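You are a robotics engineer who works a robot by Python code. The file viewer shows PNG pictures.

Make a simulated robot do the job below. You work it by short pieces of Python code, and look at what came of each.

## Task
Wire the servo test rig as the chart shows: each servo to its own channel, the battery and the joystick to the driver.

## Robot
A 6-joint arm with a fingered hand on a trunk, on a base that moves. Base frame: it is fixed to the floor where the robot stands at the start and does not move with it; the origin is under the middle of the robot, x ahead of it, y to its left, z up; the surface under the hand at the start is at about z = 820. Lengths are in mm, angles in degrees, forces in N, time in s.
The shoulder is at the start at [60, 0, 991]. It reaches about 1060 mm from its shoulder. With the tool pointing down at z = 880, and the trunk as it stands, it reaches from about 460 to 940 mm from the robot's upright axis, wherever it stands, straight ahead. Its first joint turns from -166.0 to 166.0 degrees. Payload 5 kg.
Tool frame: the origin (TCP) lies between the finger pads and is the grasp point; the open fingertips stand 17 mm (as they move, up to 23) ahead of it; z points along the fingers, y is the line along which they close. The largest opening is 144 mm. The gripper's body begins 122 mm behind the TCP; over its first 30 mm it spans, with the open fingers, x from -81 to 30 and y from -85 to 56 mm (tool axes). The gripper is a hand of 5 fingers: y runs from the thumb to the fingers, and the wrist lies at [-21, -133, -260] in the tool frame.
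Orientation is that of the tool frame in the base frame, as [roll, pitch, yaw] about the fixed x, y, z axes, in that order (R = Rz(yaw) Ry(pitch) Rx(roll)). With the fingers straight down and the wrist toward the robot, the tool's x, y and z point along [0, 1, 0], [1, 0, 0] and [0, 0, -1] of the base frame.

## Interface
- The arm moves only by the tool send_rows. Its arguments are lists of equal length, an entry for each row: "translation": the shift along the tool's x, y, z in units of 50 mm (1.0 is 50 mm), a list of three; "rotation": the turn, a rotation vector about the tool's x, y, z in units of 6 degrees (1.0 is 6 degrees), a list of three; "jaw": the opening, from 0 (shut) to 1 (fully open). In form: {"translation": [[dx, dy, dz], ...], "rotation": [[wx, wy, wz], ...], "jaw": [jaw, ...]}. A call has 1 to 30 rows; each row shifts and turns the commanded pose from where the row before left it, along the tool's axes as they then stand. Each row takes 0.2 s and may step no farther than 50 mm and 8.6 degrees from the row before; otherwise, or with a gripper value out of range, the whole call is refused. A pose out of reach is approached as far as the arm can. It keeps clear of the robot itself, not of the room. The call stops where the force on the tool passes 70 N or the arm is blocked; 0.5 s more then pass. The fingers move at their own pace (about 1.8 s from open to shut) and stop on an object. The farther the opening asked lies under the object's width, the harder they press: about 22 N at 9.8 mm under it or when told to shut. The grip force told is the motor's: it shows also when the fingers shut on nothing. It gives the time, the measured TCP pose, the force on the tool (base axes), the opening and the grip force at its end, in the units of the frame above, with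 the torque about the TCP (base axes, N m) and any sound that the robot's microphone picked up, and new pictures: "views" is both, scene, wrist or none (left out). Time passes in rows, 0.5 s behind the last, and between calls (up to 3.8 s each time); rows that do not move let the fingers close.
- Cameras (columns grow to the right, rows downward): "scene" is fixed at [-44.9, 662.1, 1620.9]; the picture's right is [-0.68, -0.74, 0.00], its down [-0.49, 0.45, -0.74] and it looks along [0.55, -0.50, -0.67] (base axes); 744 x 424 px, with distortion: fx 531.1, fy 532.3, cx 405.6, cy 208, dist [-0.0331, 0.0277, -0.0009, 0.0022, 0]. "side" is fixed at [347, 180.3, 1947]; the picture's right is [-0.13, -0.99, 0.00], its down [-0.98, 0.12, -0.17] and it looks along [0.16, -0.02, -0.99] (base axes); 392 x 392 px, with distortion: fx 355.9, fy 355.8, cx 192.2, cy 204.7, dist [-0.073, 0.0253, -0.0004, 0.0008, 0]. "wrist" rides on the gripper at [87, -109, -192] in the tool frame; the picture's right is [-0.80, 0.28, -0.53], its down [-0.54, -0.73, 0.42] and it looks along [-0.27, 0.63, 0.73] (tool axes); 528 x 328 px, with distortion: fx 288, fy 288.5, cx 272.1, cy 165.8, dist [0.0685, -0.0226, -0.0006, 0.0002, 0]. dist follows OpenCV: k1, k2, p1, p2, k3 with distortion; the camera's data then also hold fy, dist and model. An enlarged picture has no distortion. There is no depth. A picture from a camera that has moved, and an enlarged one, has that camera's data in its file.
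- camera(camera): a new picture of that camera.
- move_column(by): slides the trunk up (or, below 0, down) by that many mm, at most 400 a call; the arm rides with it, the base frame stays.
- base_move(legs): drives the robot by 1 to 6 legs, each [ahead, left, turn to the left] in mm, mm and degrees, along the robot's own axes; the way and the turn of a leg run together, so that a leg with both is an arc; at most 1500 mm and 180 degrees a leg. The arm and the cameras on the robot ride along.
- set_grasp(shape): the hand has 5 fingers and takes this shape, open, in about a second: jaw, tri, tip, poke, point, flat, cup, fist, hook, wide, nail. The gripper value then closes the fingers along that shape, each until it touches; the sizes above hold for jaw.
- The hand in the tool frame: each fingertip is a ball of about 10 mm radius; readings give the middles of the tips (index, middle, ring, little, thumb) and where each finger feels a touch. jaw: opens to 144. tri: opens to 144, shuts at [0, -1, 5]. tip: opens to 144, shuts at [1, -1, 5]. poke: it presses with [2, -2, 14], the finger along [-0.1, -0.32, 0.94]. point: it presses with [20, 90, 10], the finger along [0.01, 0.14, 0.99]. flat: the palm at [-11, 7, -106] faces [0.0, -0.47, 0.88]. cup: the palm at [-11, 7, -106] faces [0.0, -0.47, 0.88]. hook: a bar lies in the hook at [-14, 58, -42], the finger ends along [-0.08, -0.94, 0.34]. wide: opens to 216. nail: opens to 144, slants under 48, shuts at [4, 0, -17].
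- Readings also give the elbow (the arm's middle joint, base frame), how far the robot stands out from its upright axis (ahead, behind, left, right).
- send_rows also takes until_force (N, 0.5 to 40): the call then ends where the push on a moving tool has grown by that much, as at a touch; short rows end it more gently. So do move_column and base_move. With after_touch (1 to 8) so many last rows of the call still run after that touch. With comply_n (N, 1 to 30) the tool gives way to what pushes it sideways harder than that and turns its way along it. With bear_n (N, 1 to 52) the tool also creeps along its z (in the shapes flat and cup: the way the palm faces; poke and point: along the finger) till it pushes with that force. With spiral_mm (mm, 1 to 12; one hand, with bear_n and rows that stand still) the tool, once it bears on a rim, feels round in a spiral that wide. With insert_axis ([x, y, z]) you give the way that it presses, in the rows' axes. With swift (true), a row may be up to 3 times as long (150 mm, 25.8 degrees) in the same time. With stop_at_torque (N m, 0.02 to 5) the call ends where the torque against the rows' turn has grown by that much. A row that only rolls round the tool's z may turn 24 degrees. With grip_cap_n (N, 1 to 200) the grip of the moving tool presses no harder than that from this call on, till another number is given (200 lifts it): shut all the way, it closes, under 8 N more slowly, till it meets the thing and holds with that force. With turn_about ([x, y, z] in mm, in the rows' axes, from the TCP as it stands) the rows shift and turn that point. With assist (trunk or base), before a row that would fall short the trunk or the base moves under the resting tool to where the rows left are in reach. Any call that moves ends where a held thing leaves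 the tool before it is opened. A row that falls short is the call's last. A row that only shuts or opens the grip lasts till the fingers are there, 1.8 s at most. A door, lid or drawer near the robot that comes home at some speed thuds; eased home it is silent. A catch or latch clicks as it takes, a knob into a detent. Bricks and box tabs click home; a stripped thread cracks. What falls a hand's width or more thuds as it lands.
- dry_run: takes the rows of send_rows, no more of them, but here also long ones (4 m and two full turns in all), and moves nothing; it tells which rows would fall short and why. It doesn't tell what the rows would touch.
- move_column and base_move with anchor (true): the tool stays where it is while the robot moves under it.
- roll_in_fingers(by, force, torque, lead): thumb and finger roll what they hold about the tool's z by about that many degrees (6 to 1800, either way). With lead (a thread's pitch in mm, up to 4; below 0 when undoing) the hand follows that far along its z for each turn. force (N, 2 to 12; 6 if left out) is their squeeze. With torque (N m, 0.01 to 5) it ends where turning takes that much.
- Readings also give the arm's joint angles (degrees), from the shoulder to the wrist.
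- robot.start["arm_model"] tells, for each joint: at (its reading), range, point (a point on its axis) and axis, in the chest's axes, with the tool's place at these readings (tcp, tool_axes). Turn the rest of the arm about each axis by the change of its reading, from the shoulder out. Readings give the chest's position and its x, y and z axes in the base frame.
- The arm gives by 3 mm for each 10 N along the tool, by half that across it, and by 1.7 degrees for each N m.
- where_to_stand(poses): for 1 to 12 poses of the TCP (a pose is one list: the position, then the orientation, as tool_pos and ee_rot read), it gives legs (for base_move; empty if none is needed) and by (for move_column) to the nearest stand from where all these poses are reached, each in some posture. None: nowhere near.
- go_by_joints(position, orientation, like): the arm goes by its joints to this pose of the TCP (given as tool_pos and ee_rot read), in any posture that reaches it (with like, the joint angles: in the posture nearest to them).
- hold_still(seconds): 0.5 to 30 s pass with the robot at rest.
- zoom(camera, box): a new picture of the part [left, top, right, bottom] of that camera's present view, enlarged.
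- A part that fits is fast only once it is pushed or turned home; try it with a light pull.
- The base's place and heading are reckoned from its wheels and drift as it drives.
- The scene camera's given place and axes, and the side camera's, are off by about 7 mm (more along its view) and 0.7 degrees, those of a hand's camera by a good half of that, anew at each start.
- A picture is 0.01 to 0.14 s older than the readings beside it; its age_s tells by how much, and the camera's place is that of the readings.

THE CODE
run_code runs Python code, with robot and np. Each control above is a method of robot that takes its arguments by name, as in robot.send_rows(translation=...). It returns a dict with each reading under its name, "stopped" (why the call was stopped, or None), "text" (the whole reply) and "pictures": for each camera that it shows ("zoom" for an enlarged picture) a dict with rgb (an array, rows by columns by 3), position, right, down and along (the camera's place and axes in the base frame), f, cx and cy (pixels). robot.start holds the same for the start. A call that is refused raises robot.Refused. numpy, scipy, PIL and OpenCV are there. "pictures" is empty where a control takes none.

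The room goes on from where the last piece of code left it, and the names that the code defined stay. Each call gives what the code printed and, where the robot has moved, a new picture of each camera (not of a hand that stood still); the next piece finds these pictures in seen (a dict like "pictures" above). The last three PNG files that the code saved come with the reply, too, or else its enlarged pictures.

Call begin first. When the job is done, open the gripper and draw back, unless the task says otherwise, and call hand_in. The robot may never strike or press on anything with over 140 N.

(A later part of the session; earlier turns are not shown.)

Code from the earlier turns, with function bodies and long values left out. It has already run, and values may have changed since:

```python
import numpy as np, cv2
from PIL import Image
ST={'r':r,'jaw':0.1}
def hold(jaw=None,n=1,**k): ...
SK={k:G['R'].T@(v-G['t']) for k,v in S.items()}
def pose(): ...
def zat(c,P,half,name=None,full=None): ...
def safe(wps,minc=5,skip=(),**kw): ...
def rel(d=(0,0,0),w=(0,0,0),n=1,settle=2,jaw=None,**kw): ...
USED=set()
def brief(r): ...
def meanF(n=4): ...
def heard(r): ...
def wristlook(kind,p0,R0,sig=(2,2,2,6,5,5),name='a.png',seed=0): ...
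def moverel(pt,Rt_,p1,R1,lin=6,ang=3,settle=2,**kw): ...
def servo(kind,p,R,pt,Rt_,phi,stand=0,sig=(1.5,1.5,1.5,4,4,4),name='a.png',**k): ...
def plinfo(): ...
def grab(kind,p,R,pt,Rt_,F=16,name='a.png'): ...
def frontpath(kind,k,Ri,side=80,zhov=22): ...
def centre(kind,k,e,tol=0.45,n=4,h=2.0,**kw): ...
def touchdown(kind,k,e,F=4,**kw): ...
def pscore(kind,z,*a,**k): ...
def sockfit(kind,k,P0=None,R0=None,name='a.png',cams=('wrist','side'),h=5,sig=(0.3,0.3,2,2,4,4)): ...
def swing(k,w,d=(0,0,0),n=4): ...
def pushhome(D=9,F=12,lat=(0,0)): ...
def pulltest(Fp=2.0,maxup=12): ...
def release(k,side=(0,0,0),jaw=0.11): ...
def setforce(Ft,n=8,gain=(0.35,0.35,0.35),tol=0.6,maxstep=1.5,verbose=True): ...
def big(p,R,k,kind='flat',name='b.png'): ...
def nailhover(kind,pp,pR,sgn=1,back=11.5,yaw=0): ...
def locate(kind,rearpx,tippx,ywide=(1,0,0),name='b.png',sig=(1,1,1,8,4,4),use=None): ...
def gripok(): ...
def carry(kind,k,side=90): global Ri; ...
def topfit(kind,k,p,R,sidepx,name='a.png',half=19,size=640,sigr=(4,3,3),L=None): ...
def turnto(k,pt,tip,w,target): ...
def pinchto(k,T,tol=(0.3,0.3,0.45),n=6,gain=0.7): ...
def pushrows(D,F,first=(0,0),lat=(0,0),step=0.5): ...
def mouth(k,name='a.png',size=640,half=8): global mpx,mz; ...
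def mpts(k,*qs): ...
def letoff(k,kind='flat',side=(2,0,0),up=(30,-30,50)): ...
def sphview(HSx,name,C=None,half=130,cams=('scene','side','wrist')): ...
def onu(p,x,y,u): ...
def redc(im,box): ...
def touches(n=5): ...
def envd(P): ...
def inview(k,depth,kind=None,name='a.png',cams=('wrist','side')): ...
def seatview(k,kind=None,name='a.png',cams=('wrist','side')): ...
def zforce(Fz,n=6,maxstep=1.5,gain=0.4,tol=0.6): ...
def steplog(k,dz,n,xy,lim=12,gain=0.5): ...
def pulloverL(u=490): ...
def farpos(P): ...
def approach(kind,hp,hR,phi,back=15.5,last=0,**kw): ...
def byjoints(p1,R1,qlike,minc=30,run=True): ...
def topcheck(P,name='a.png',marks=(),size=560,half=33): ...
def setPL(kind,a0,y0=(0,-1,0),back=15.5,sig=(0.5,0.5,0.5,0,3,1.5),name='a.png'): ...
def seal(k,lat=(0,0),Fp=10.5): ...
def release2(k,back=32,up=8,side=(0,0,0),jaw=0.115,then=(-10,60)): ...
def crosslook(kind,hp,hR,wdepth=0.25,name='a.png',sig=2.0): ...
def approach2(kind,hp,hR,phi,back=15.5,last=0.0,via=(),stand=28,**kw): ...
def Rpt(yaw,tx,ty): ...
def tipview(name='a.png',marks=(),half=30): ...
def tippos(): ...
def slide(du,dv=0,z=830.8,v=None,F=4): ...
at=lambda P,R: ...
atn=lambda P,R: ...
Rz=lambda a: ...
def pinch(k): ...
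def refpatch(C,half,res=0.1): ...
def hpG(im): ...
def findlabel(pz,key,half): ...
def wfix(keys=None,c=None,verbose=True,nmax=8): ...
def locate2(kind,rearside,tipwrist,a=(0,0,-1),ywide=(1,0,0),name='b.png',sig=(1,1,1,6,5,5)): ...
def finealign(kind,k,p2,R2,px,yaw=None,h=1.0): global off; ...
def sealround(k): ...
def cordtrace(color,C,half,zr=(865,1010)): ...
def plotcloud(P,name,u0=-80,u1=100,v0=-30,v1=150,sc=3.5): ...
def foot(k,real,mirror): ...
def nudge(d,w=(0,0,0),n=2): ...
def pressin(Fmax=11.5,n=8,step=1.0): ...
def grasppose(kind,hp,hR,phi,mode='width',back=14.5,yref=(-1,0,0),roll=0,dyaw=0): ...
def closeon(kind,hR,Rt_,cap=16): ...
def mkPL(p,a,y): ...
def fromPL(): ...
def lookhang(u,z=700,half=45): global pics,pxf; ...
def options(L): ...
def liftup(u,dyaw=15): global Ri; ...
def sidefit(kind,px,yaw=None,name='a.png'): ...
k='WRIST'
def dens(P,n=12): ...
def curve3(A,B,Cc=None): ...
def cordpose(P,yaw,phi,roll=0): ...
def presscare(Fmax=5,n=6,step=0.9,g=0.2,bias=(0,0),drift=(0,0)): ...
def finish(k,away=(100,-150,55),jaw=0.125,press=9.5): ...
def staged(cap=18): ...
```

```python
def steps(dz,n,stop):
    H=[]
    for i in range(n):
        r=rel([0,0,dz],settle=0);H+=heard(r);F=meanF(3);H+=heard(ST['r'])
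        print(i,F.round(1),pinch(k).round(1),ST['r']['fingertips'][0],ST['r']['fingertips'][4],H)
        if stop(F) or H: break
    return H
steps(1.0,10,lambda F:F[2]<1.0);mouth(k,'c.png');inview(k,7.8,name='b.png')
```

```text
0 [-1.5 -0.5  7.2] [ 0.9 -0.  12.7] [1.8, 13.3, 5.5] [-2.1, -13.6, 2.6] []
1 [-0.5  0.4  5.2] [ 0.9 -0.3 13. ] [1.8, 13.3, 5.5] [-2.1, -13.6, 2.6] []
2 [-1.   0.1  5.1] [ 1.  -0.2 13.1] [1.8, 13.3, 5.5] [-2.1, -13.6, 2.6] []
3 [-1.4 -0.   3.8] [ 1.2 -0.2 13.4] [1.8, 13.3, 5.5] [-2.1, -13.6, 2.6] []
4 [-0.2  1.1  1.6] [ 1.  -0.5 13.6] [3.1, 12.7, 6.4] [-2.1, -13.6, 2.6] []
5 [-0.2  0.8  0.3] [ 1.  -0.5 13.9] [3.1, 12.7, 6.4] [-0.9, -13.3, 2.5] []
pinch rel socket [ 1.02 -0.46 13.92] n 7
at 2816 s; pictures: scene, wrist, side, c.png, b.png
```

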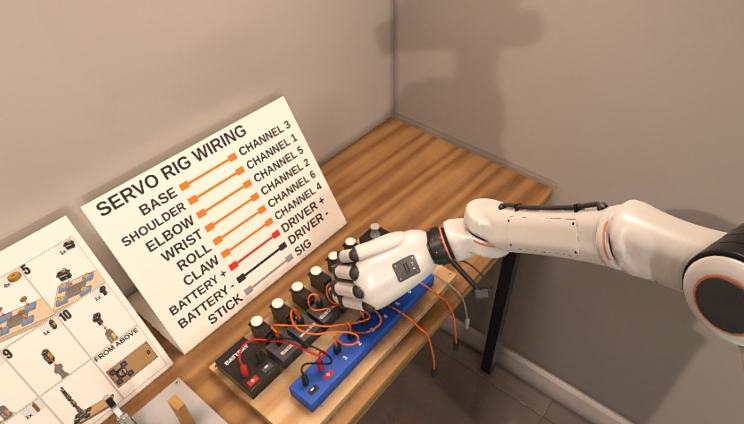

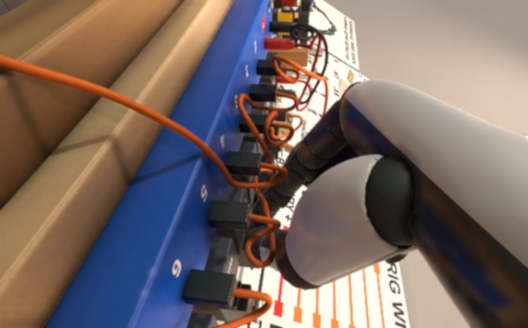

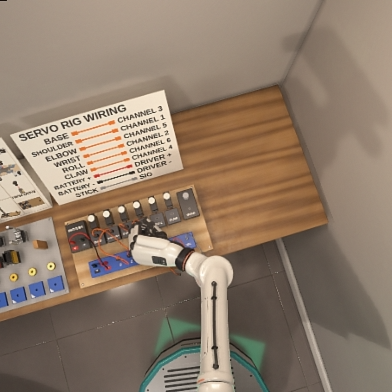

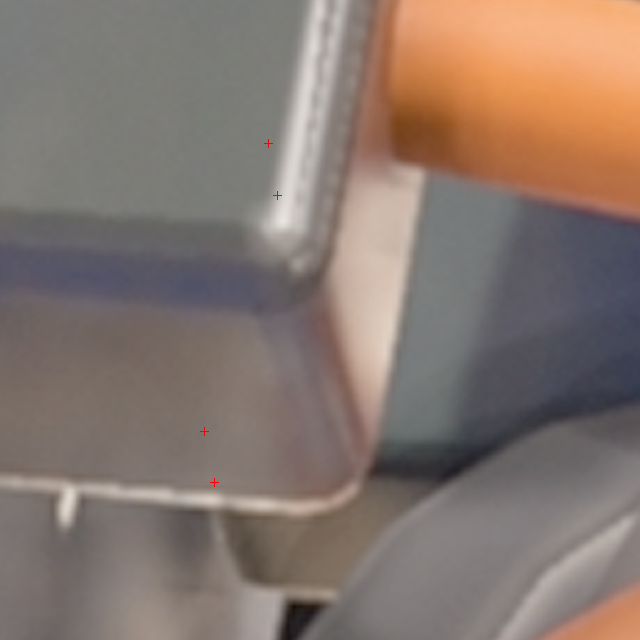

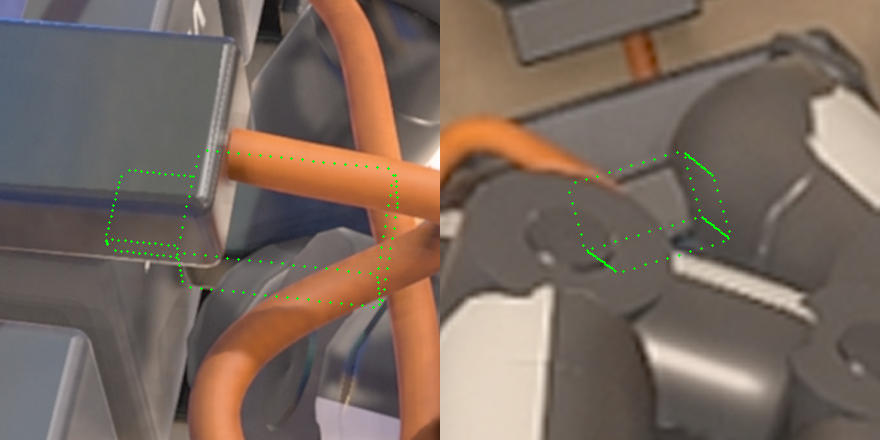

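```python
H=steps(0.5,6,lambda F:F[2]<-1.8 or pinch(k)[2]>15.2);mouth(k,'c.png');inview(k,7.8,name='b.png')
```

```text
0 [ 0.2  1.2 -0.2] [ 0.9 -0.5 14.3] [3.1, 12.7, 6.4] [-0.9, -13.3, 2.5] []
1 [1.  1.  0.1] [ 0.6 -0.4 14.9] [3.1, 11.1, 5.9] [-1.1, -14.4, 4.6] []
2 [ 1.2  1.  -0. ] [ 0.6 -0.3 15. ] [3.1, 11.1, 5.9] [-1.1, -14.4, 4.6] []
3 [ 0.7  1.4 -0.8] [ 0.9 -0.6 15.3] [3.1, 11.1, 5.9] [0.1, -15.0, 3.7] []
pinch rel socket [ 0.86 -0.63 15.26] n 7
at 2821 s; pictures: scene, wrist, side, c.png, b.png
```

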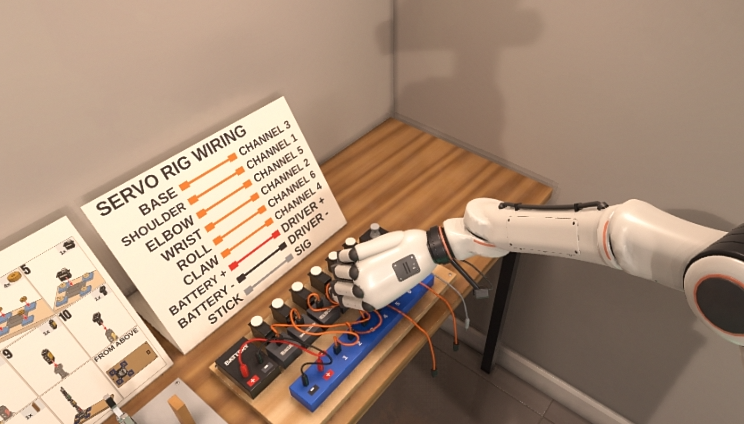

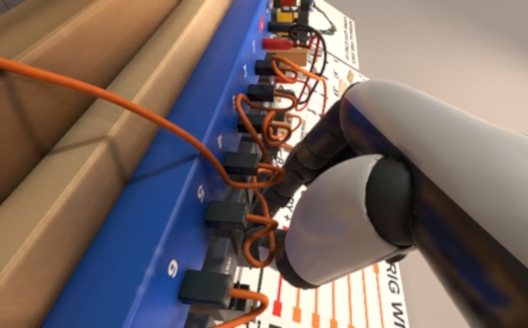

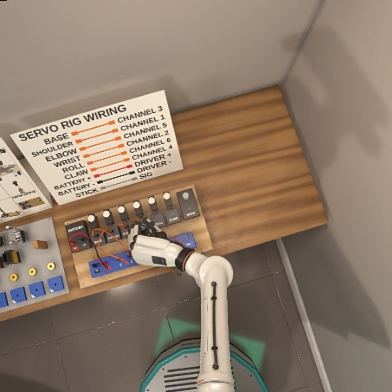

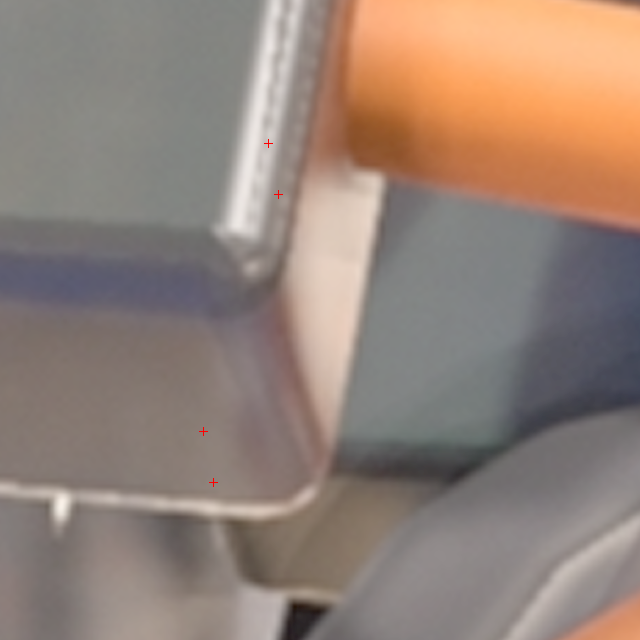

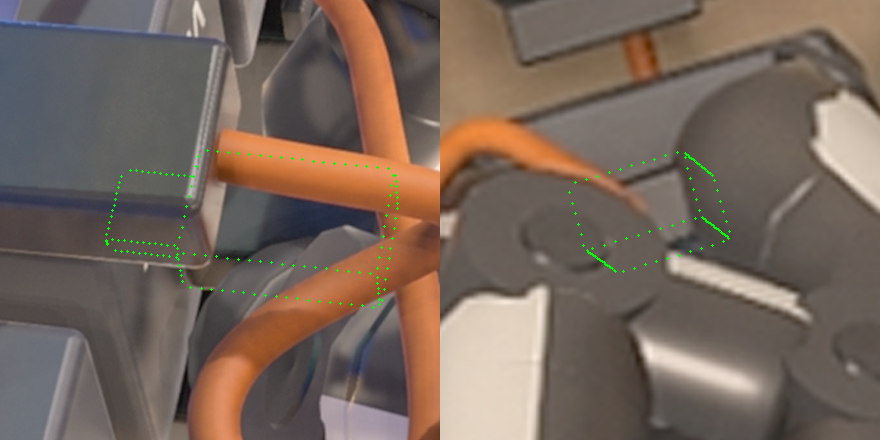

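```python
H=steps(0.4,4,lambda F:F[2]<-1.7 or pinch(k)[2]>16.2);mouth(k,'c.png')
```

```text
0 [-0.4  1.3 -1.3] [ 1.7 -0.4 16.5] [3.1, 11.1, 5.9] [0.1, -15.0, 3.7] []
at 2822 s; pictures: scene, wrist, side, c.png
```

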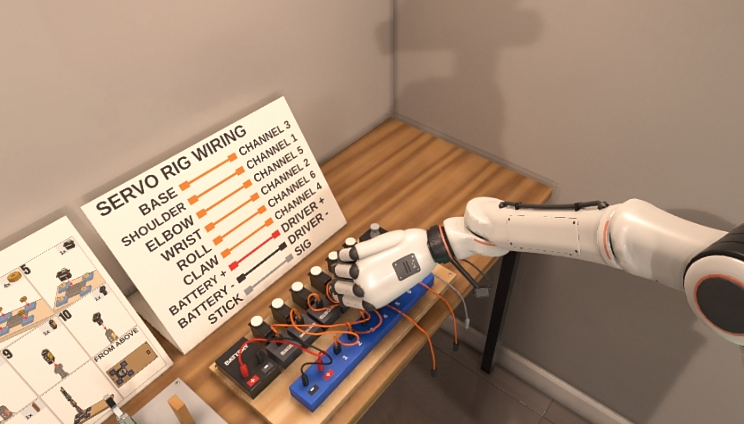

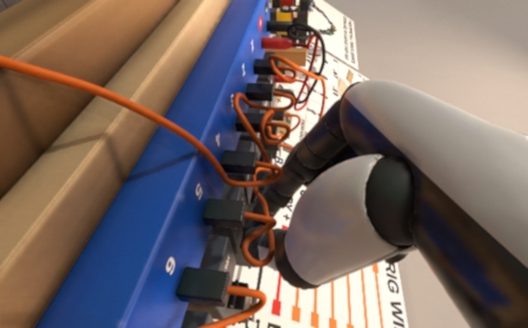

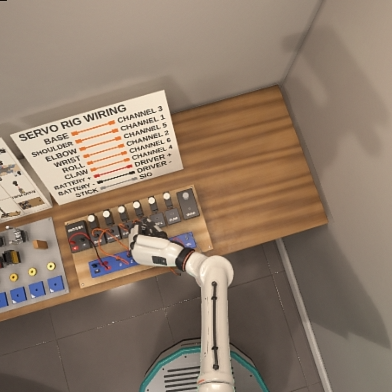

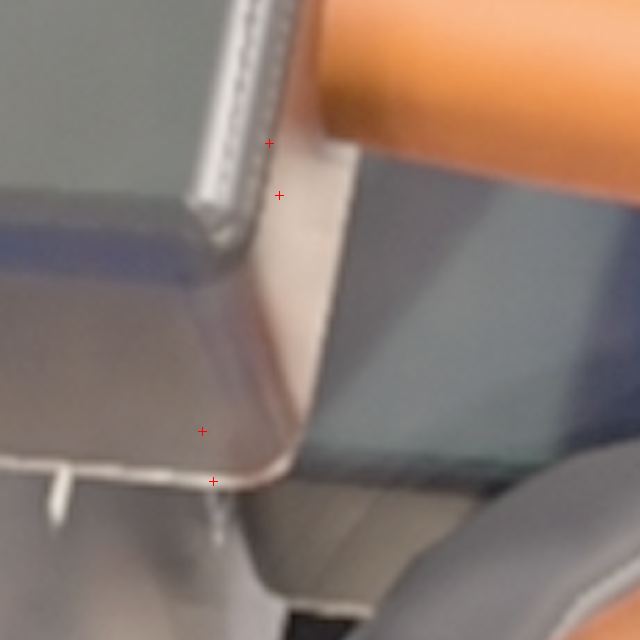

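```python
ims=[]
for i in range(4):
    r=rel([0,0,0.35],settle=0);H=heard(r);F=meanF(5);H+=heard(ST['r']);print(i,F.round(1),pinch(k).round(1),H)
    mouth(k,'c.png',size=400);ims.append(np.array(Image.open('c.png')))
    if F[2]<-2.6 or H: break
Image.fromarray(np.hstack(ims)).save('c.png')
```

```text
0 [ 1.5 -0.3 -0.7] [ 1.   0.5 17.2] []
1 [ 0.4  0.7 -0.7] [ 1.2 -0.  17.5] []
2 [ 0.5  0.2 -0.1] [ 1.   0.1 17.3] []
3 [0.5 0.9 0. ] [ 1.   0.  17.2] []
at 2829 s; pictures: scene, wrist, side, c.png
```

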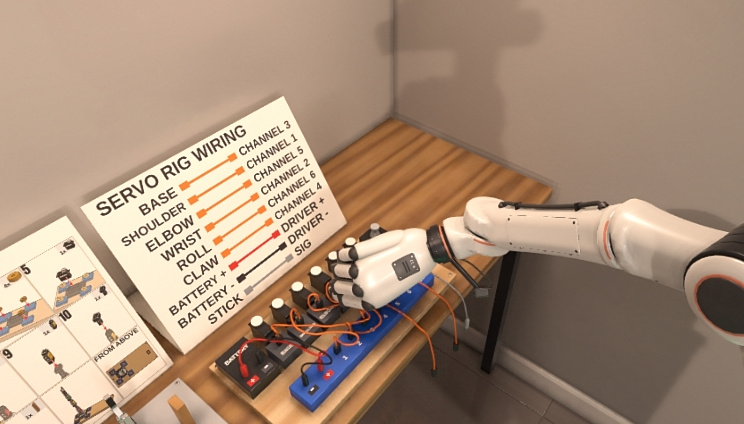

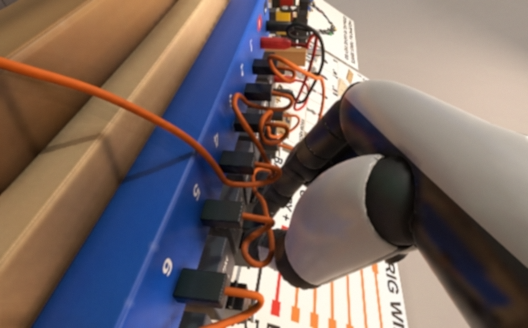

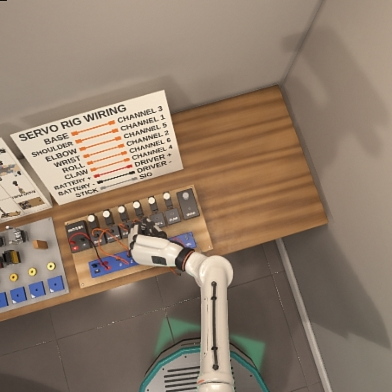

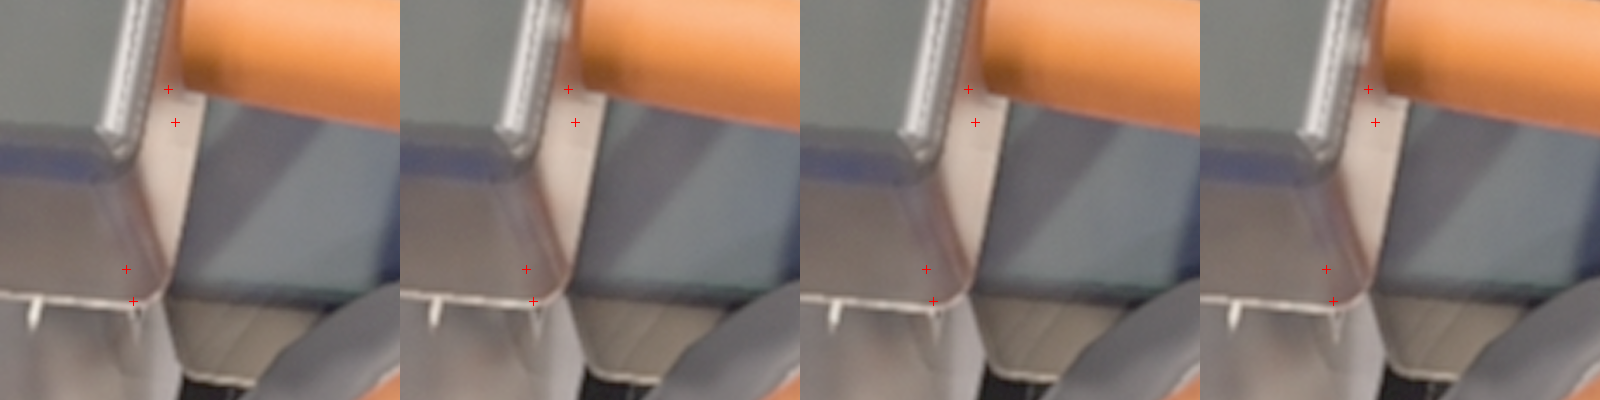

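```python
ims=[]
for i in range(12):
    F=meanF(2);lat=np.clip(0.2*(F[:2]-np.array([-0.8,-0.3])),-0.5,0.5)
    r=rel([lat[0],lat[1],-1.0],settle=0);H=heard(r);F=meanF(3);H+=heard(ST['r']);print(i,F.round(1),pinch(k).round(1),ST['r']['fingertips'][0],ST['r']['fingertips'][4],H)
    mouth(k,'c.png',size=320);ims.append(np.array(Image.open('c.png')))
    if F[2]>12.5 or ST['r']['fingertips'][0][0]>4.5 or pinch(k)[2]<11.3: break
while len(ims)%4: ims.append(ims[0]*0)
Image.fromarray(np.vstack([np.hstack(ims[j:j+4]) for j in range(0,len(ims),4)])).save('c.png')
```

```text
0 [-1.6  0.9 -0.2] [ 2.2 -0.3 16.9] [3.1, 11.1, 5.9] [0.1, -15.0, 3.7] []
1 [-1.  -0.2  1.6] [ 2.   0.5 16.4] [3.1, 11.1, 5.9] [-0.3, -14.0, 3.9] []
2 [-1.1 -0.   2.5] [ 1.9  0.4 16.3] [3.1, 11.1, 5.9] [-0.3, -14.0, 3.9] []
3 [-1.5  0.5  4. ] [ 1.9 -0.7 15.8] [3.1, 11.1, 5.9] [-1.0, -14.1, 4.2] []
4 [-1.2  0.4  4.4] [ 2.  -0.7 15.9] [3.1, 11.1, 5.9] [-1.0, -14.1, 4.2] []
5 [-0.6 -0.   5.8] [ 1.2 -0.3 15.3] [3.1, 11.1, 5.9] [-1.0, -14.1, 4.2] []
6 [-0.6  0.3  6.1] [ 1.  -0.6 15.1] [3.1, 11.1, 5.9] [-1.4, -14.0, 3.9] []
7 [-1.5 -0.1  7.1] [ 1.  -0.4 13.5] [2.7, 13.4, 6.4] [-1.8, -13.5, 3.1] []
8 [-0.5 -0.8  8.5] [ 0.5 -0.  12.8] [3.1, 12.8, 6.5] [-1.8, -13.5, 3.1] []
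9 [-0.2 -0.5  8.6] [ 0.5 -0.2 12.7] [2.0, 11.8, 5.6] [-3.1, -14.7, 2.7] []
10 [-0.4 -0.4  9.9] [ 0.5 -0.4 12.4] [2.0, 11.8, 5.6] [-3.1, -14.7, 2.7] []
11 [-0.7 -0.1 10. ] [ 0.5 -0.5 12.2] [2.0, 11.8, 5.6] [-3.1, -14.7, 2.7] []
at 2848 s; pictures: scene, wrist, side, c.png
```

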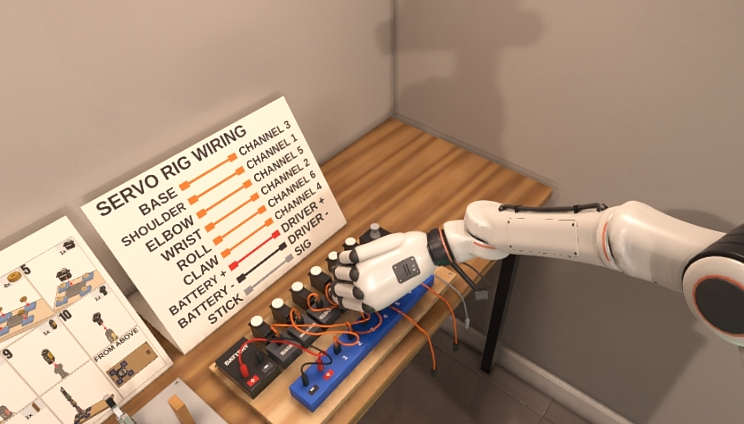

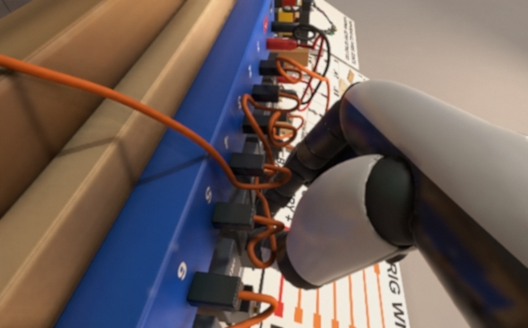

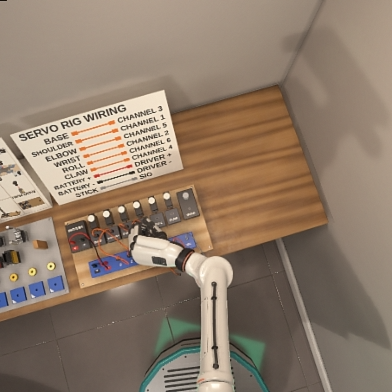

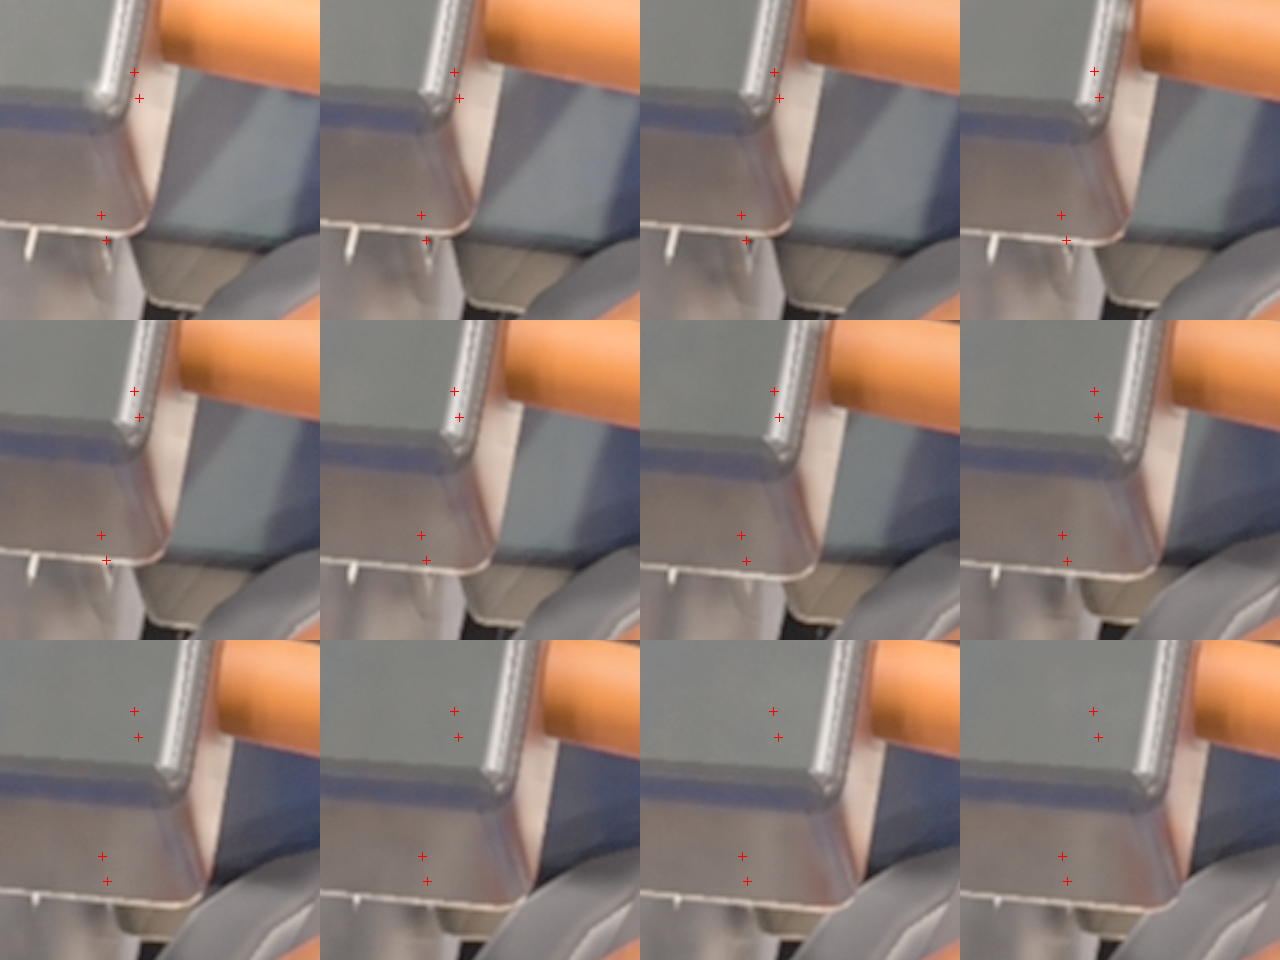

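```python
ims=[]
for i in range(6):
    F=meanF(2);lat=np.clip(0.2*(F[:2]-np.array([-0.8,-0.3])),-0.5,0.5)
    r=rel([lat[0],lat[1],-1.0],settle=0);H=heard(r);F=meanF(3);H+=heard(ST['r']);print(i,F.round(1),pinch(k).round(1),ST['r']['fingertips'][0],ST['r']['fingertips'][4],ST['r'].get('touch'),H)
    mouth(k,'c.png',size=400);ims.append(np.array(Image.open('c.png')))
    if F[2]>14 or ST['r']['fingertips'][0][0]>4.5 or pinch(k)[2]<10.3: break
while len(ims)%3: ims.append(ims[0]*0)
Image.fromarray(np.vstack([np.hstack(ims[j:j+3]) for j in range(0,len(ims),3)])).save('c.png')
```

```text
0 [-0.3 -0.2 10.7] [ 0.5 -0.6 11.5] [2.0, 11.8, 5.6] [-3.1, -14.7, 2.7] [[1.0, 6.5, 4.6], None, None, None, [-2.4, -6.8, 4.1]] []
1 [-1.4 -0.8 12.5] [ 1.  -0.5 10.5] [1.9, 13.1, 5.9] [-3.7, -14.5, 3.1] [[1.1, 5.9, 5.5], None, None, None, [-2.6, -5.7, 4.4]] []
2 [-1.4 -0.9 12.6] [ 1.  -0.5 10.4] [1.9, 13.1, 5.9] [-3.7, -14.5, 3.1] [[0.1, 5.6, 5.3], None, None, None, [-2.4, -6.0, 4.6]] []
3 [-1.8 -1.2 13.5] [ 1.3 -0.5  9.8] [1.9, 13.1, 5.9] [-3.9, -13.3, 3.4] [[1.1, 6.0, 5.4], None, None, None, [-2.7, -5.1, 3.4]] []
at 2855 s; pictures: scene, wrist, side, c.png
```

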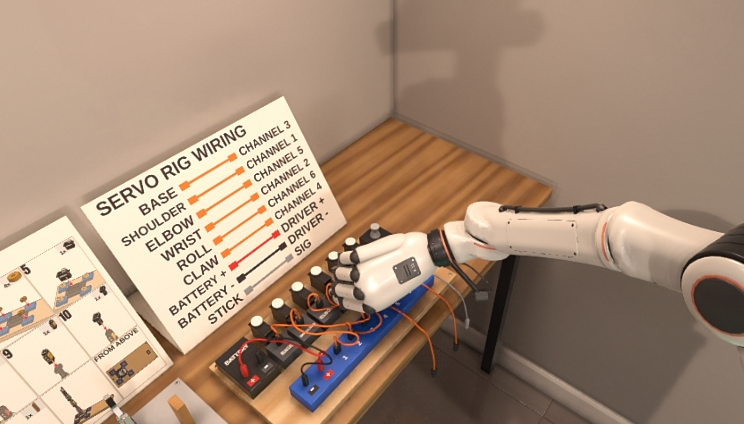

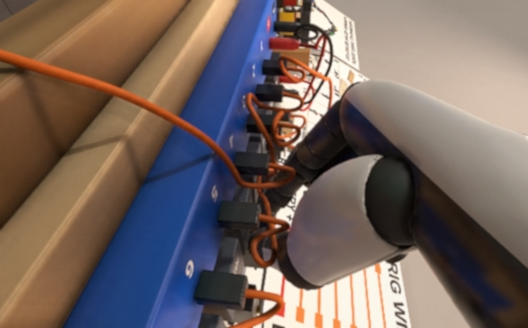

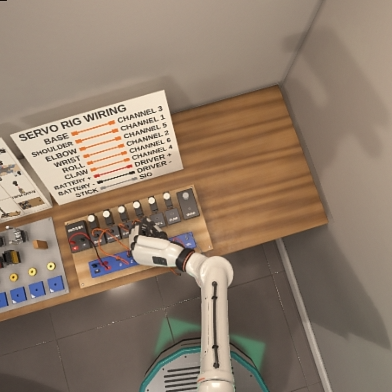

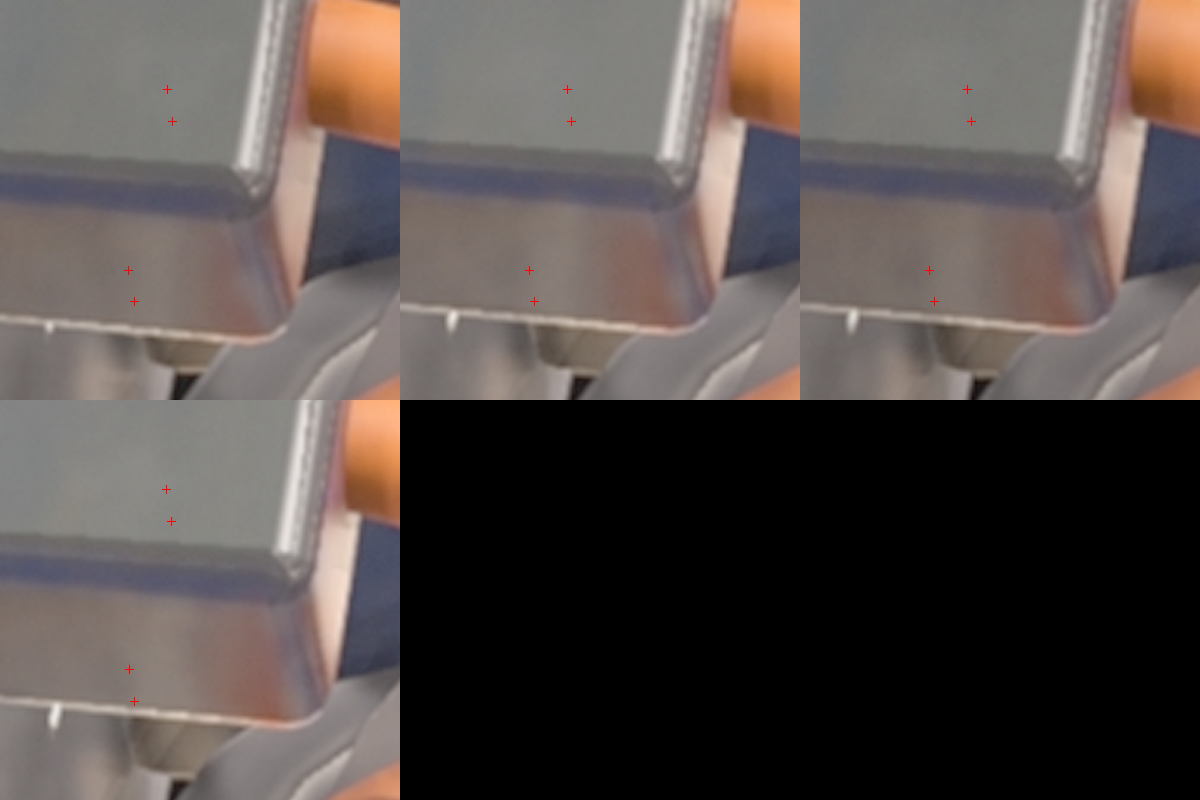

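```python
steps(1.3,12,lambda F:F[2]<1.0);mouth(k,'a.png')
H=steps(0.5,9,lambda F:F[2]<-2.5 or pinch(k)[2]>14.6);mouth(k,'c.png')
```

```text
0 [-2.1 -1.2 11.6] [ 1.5 -0.5 10. ] [1.9, 13.1, 5.9] [-3.9, -13.3, 3.4] []
1 [-2.  -0.8  9.4] [ 1.5 -0.5 10.2] [1.9, 13.1, 5.9] [-3.9, -13.3, 3.4] []
2 [-2.  -0.4  8.2] [ 1.5 -0.4 10.5] [1.9, 13.1, 5.9] [-3.8, -14.2, 3.2] []
3 [-1.9 -0.9  6.1] [ 1.5 -0.3 10.8] [3.5, 13.1, 6.0] [-3.8, -14.2, 3.2] []
4 [-2.  -0.4  4.1] [ 1.5 -0.3 11.1] [3.5, 13.1, 6.0] [-3.0, -14.2, 3.0] []
5 [-0.5  0.7  2.1] [ 1.3 -0.7 11.5] [3.5, 13.1, 6.0] [-3.0, -14.2, 3.0] []
6 [ 0.2 -0.8  1.6] [ 1.2  0.3 11.6] [3.5, 11.9, 5.9] [-3.0, -14.2, 3.0] []
7 [ 2.2 -1.5  1. ] [ 0.8  0.5 11.8] [3.5, 11.9, 5.9] [-3.0, -14.2, 3.0] []
8 [ 0.6 -1.5  0. ] [ 1.2  1.1 13. ] [3.5, 11.9, 5.9] [-1.7, -14.1, 2.7] []
0 [ 0.5 -2.  -0.1] [ 1.2  1.2 13.1] [3.5, 11.9, 5.9] [-2.0, -13.6, 4.6] []
1 [ 1.6 -1.8 -1.1] [ 0.7  1.5 14.4] [3.5, 11.9, 5.9] [-1.4, -14.2, 4.5] []
2 [ 1.4 -1.8 -0.5] [ 0.7  1.5 14.5] [3.5, 11.9, 5.9] [-1.4, -14.2, 4.5] []
3 [ 1.6 -2.  -0.8] [ 0.7  1.5 14.5] [3.5, 11.9, 5.9] [-1.4, -14.2, 4.5] []
4 [ 1.6 -2.  -1.1] [ 0.7  1.5 14.5] [3.5, 11.9, 5.9] [-1.4, -14.2, 4.5] []
5 [ 1.3 -1.4 -1.2] [ 0.6  1.2 15. ] [3.5, 11.9, 5.9] [-1.4, -14.2, 4.5] []
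at 2872 s; pictures: scene, wrist, side, a.png, c.png
```

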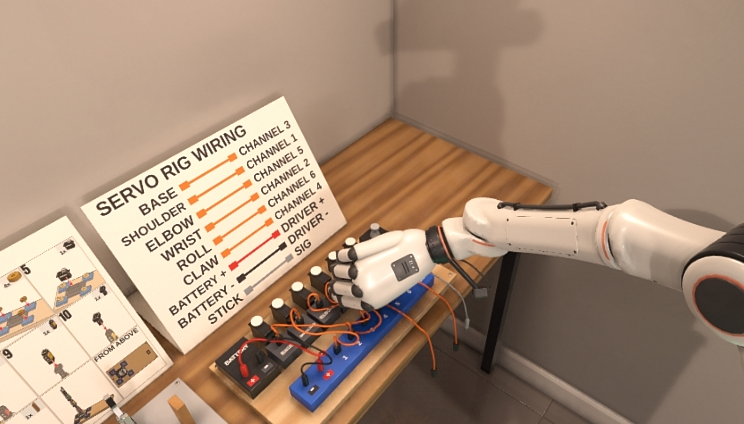

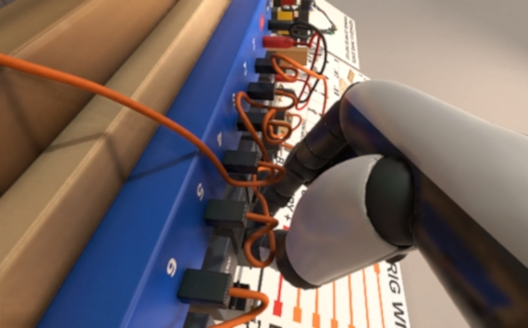

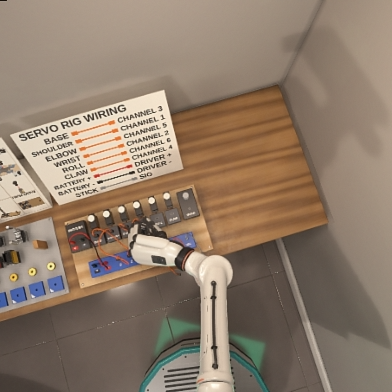

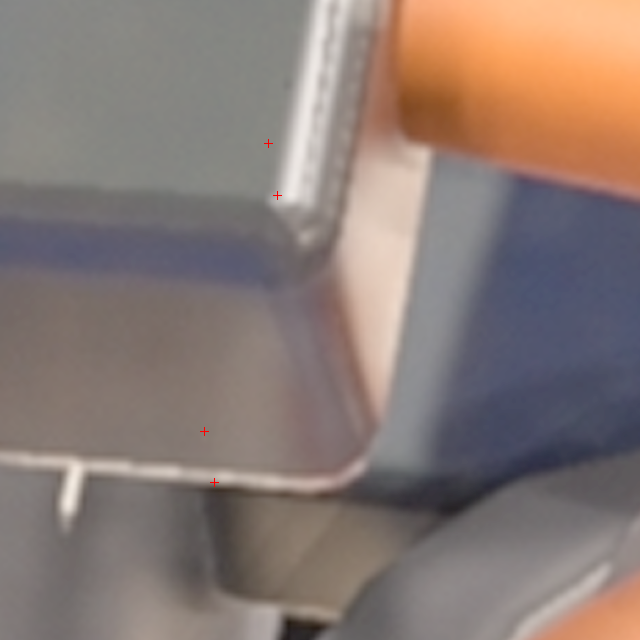

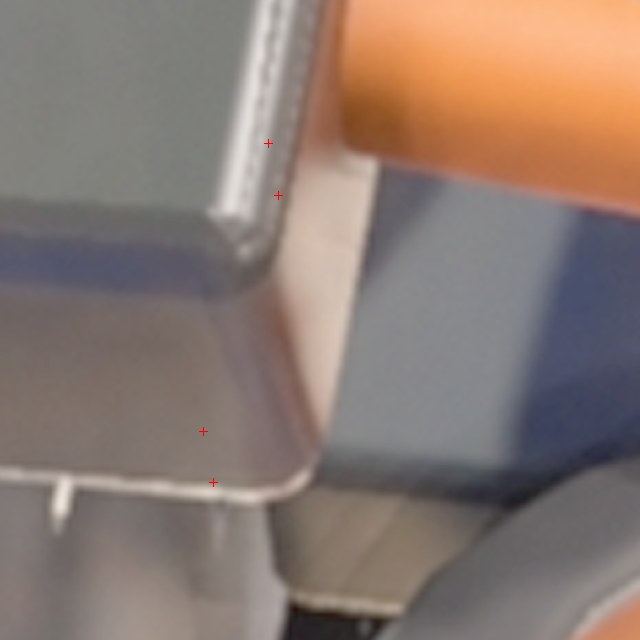

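```python
r=hold(0.105,n=3,grip_cap_n=4);brief(r)
c=pinchto(k,[0.6,0.1,17.0],tol=(0.55,0.55,0.5),n=6);print(pinch(k))
staged()
def presshome(Fmax=13,n=16,zmin=10.3,size=320,bias=(-0.8,-0.3),cols=4,keep=8):
    ims=[];HH=[]
    for i in range(n):
        F=meanF(2);lat=np.clip(0.2*(F[:2]-np.array(bias)),-0.5,0.5)
        r=rel([lat[0],lat[1],-1.1],settle=0);H=heard(r);F=meanF(2);H+=heard(ST['r']);HH+=H;c=pinch(k);print(i,F.round(1),c.round(1),ST['r']['fingertips'][0],ST['r']['fingertips'][4],H)
        if F[2]>5: mouth(k,'c.png',size=size);ims.append(np.array(Image.open('c.png')))
        if F[2]>Fmax or ST['r']['fingertips'][0][0]>4.8 or c[2]<zmin: break
    ims=ims[-keep:]
    if ims:
        while len(ims)%cols: ims.append(ims[0]*0)
        Image.fromarray(np.vstack([np.hstack(ims[j:j+cols]) for j in range(0,len(ims),cols)])).save('c.png')
    return HH
presshome()
```

```text
z 883.6 p [170.56  84.72] F [ 0.43 -0.48 -0.6 ] w 16.6 g 0.0 touch None | None | ['mean force: [-0.44, -0.77, -1.97]']
pinchto [[0.82, 0.33, 16.6]]
[ 0.82  0.33 16.61]
z 883.6 p [170.46  84.74] F [ 0.2  -0.03  0.3 ] w 13.8 g 3.8 touch [[0.5, 5.9, 3.9], None, None, None, [2.0, -6.0, 5.7]] | None | ['mean force: [0.12, 0.04, 0.0]']
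z 883.7 p [170.48  84.83] F [0.07 0.39 0.7 ] w 12.8 g 9.9 touch [[1.4, 6.3, 3.3], None, None, None, [2.6, -6.5, 3.4]] | None | ['mean force: [0.24, -0.18, 0.12]']
z 883.7 p [170.58  84.82] F [-0.08  0.12  0.1 ] w 11.7 g 17.9 touch [[1.2, 6.1, 3.9], None, None, None, [0.9, -5.9, 3.3]] | None | ['mean force: [0.45, -0.07, 0.24]']
touch idx [1.   6.15 4.9 ] thumb [ 1.   -5.85  3.7 ] centres [ 1.9 12.7  5. ] [ -0.4 -13.6   2.4] mid [1.   0.15 4.3 ]
0 [-0.2 -0.1  1.8] [ 1.   0.4 16.3] [1.9, 12.7, 5.0] [-0.4, -13.6, 2.4] []
1 [-1.3 -0.4  4.1] [ 1.2  0.5 16. ] [1.9, 12.7, 5.0] [-0.4, -13.6, 2.4] []
2 [-1.5 -0.6  7.1] [ 1.4  0.7 15.5] [1.9, 12.7, 5.0] [-0.4, -13.6, 2.4] []
3 [-1.1 -0.4  6.6] [ 1.1  0.4 14.4] [1.9, 12.7, 5.0] [-1.1, -13.5, 3.5] []
4 [-0.6 -0.6  7.8] [ 1.   0.1 13.5] [1.9, 12.7, 5.0] [-1.1, -13.5, 3.5] []
5 [ 0.3 -1.   8.5] [ 0.8  0.3 13. ] [1.9, 12.7, 5.0] [-1.8, -13.7, 3.1] []
6 [-0.1 -1.2  9.4] [ 0.8 -0.1 12.2] [1.9, 12.7, 5.0] [-1.5, -13.4, 2.7] []
7 [-0.1 -0.8  9.8] [ 0.9 -0.5 11.7] [1.9, 12.7, 5.0] [-2.8, -12.4, 2.2] []
8 [-0.3 -1.   9.7] [ 1.  -0.7 11.4] [1.9, 12.7, 5.0] [-2.8, -12.4, 2.2] []
9 [-0.9 -0.7 10.4] [ 1.3 -0.5 11.1] [2.4, 14.0, 5.0] [-2.8, -12.4, 2.2] []
10 [ 0.3 -1.4 11. ] [ 1.3 -0.4 10.5] [2.4, 14.0, 5.0] [-2.8, -12.4, 2.2] []
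11 [-0.8 -2.1 12.6] [ 1.7 -0.5  9.5] [2.4, 14.0, 5.0] [-4.4, -13.4, 2.1] []
at 2894 s; pictures: scene, wrist, side, c.png
```

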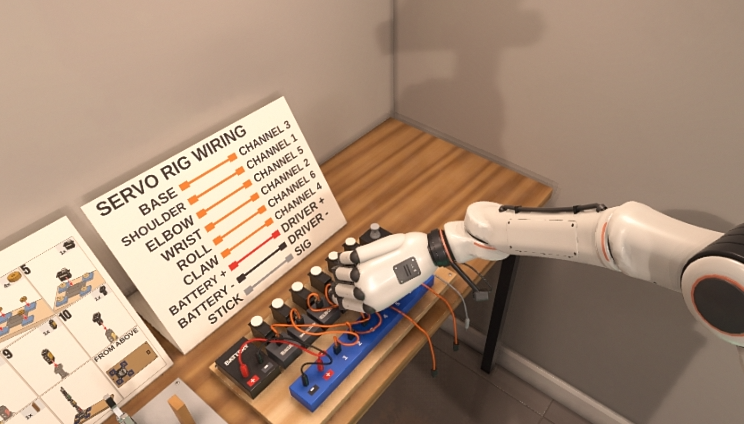

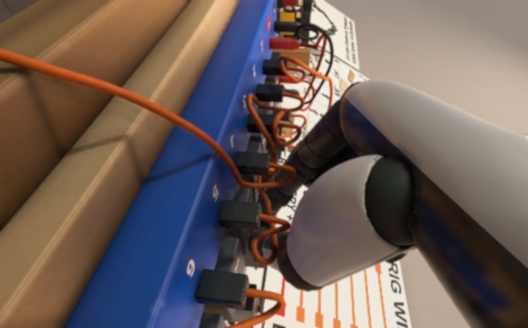

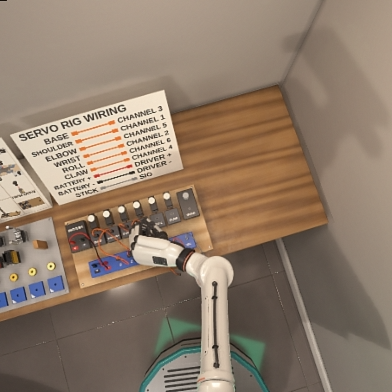

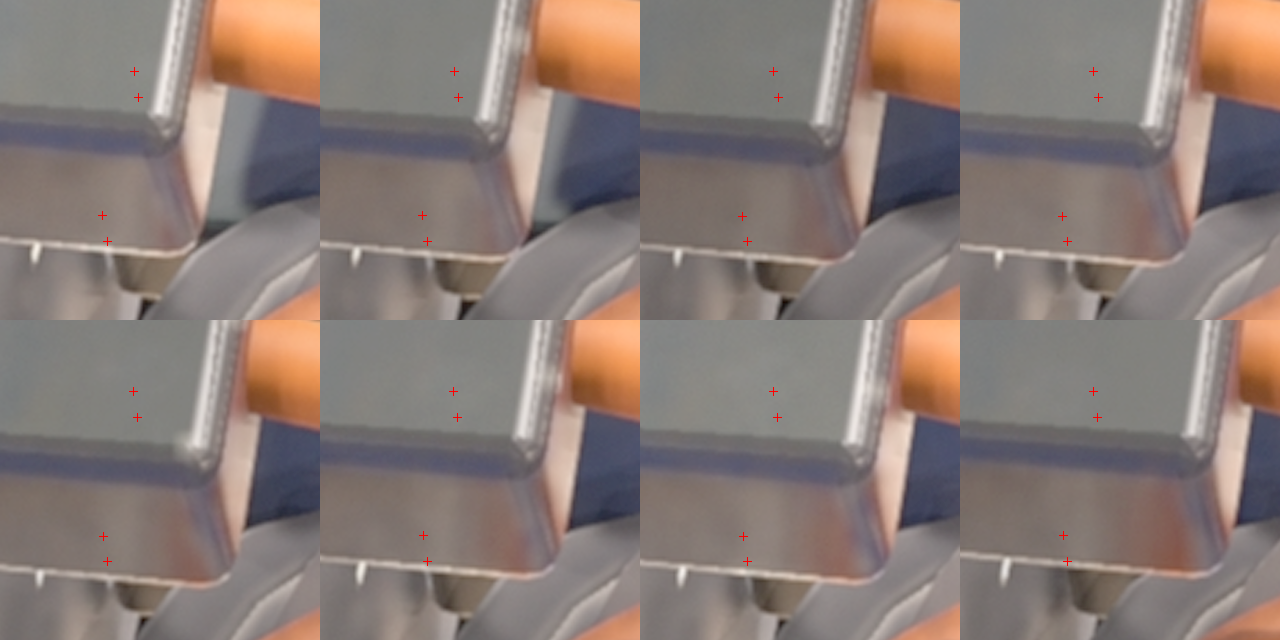

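```python
def letgo2(k,away=(120,-180,60),jaw=0.125):
    zforce(3,maxstep=2.0,n=8,tol=1.0,gain=0.5)
    r=rel([0,0,1.2],n=1,jaw=jaw,settle=2);brief(r);USED.add(k)
    r=rel([0,0,3],n=3,settle=0,until_force=2.5);brief(r)
    p,R=pose();r=rel(-22*R[:,2]+[0,0,6],n=8,settle=0,until_force=2.5);brief(r)
    if r['stopped'] and 'left the tool' not in r['stopped']: return
    seatview(k,name='c.png')
    r=rel(-20*R[:,2]+[0,0,45],n=8,settle=0,until_force=3.5);brief(r)
    if not r['stopped']:
        p,R=pose();r=safe([(p+[10,-20,55],R),(p+np.array(away),R)],lin=15,until_force=4)
    seatview(k,cams=('scene','side'),name='b.png');zat('scene',[SK[k][0]-20,87,872],50,'a.png')
letgo2(k)
```

```text
zforce 3 [[-0.5, -1.5, 12.3], [0.1, -1.7, 9.8], [0.9, -2.9, 6.3], [1.3, -1.6, 4.3], [1.1, -1.4, 3.4]] []
z 878.4 p [170.87  84.16] F [0.25 0.87 1.4 ] w 19.3 g 0.0 touch [None, None, None, None, [7.5, -23.7, 11.4]] | None | ['mean force: [-0.59, -0.06, 2.26]']
z 879.6 p [171.92  83.78] F [0.68 0.39 2.3 ] w 17.6 g 0.1 touch [None, None, None, None, [7.8, -24.5, 12.4]] | None | []
z 900.2 p [175.14  67.  ] F [ 0.2  -0.03  0.7 ] w 15.9 g 0.0 touch None | None | []
z 953.5 p [176.88  49.86] F [-0.75  0.33  0.4 ] w 15.9 g 0.0 touch None | None | []
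check: worst (83.4, 'plugWRIST', 'h8', [180.0, 43.0, 972.0]) maxjstep 2.9 ikerr 0.0 qend [ 32.  11.   0. 109. -80. -92.  30.] min|J6| 70.0
t 2916.7 p [ 297.53 -133.66 1015.63] x [-0.12 -0.58 -0.81] z [-0.09  0.82 -0.57] F [ 0.31  0.05 -0.2 ] w 15.9 g 0.1 q [31.7, 10.3, 0.0, 109.4, -80.1, -92.1, 30.0]
at 2917 s; pictures: scene, wrist, side, c.png, b.png, a.png
```

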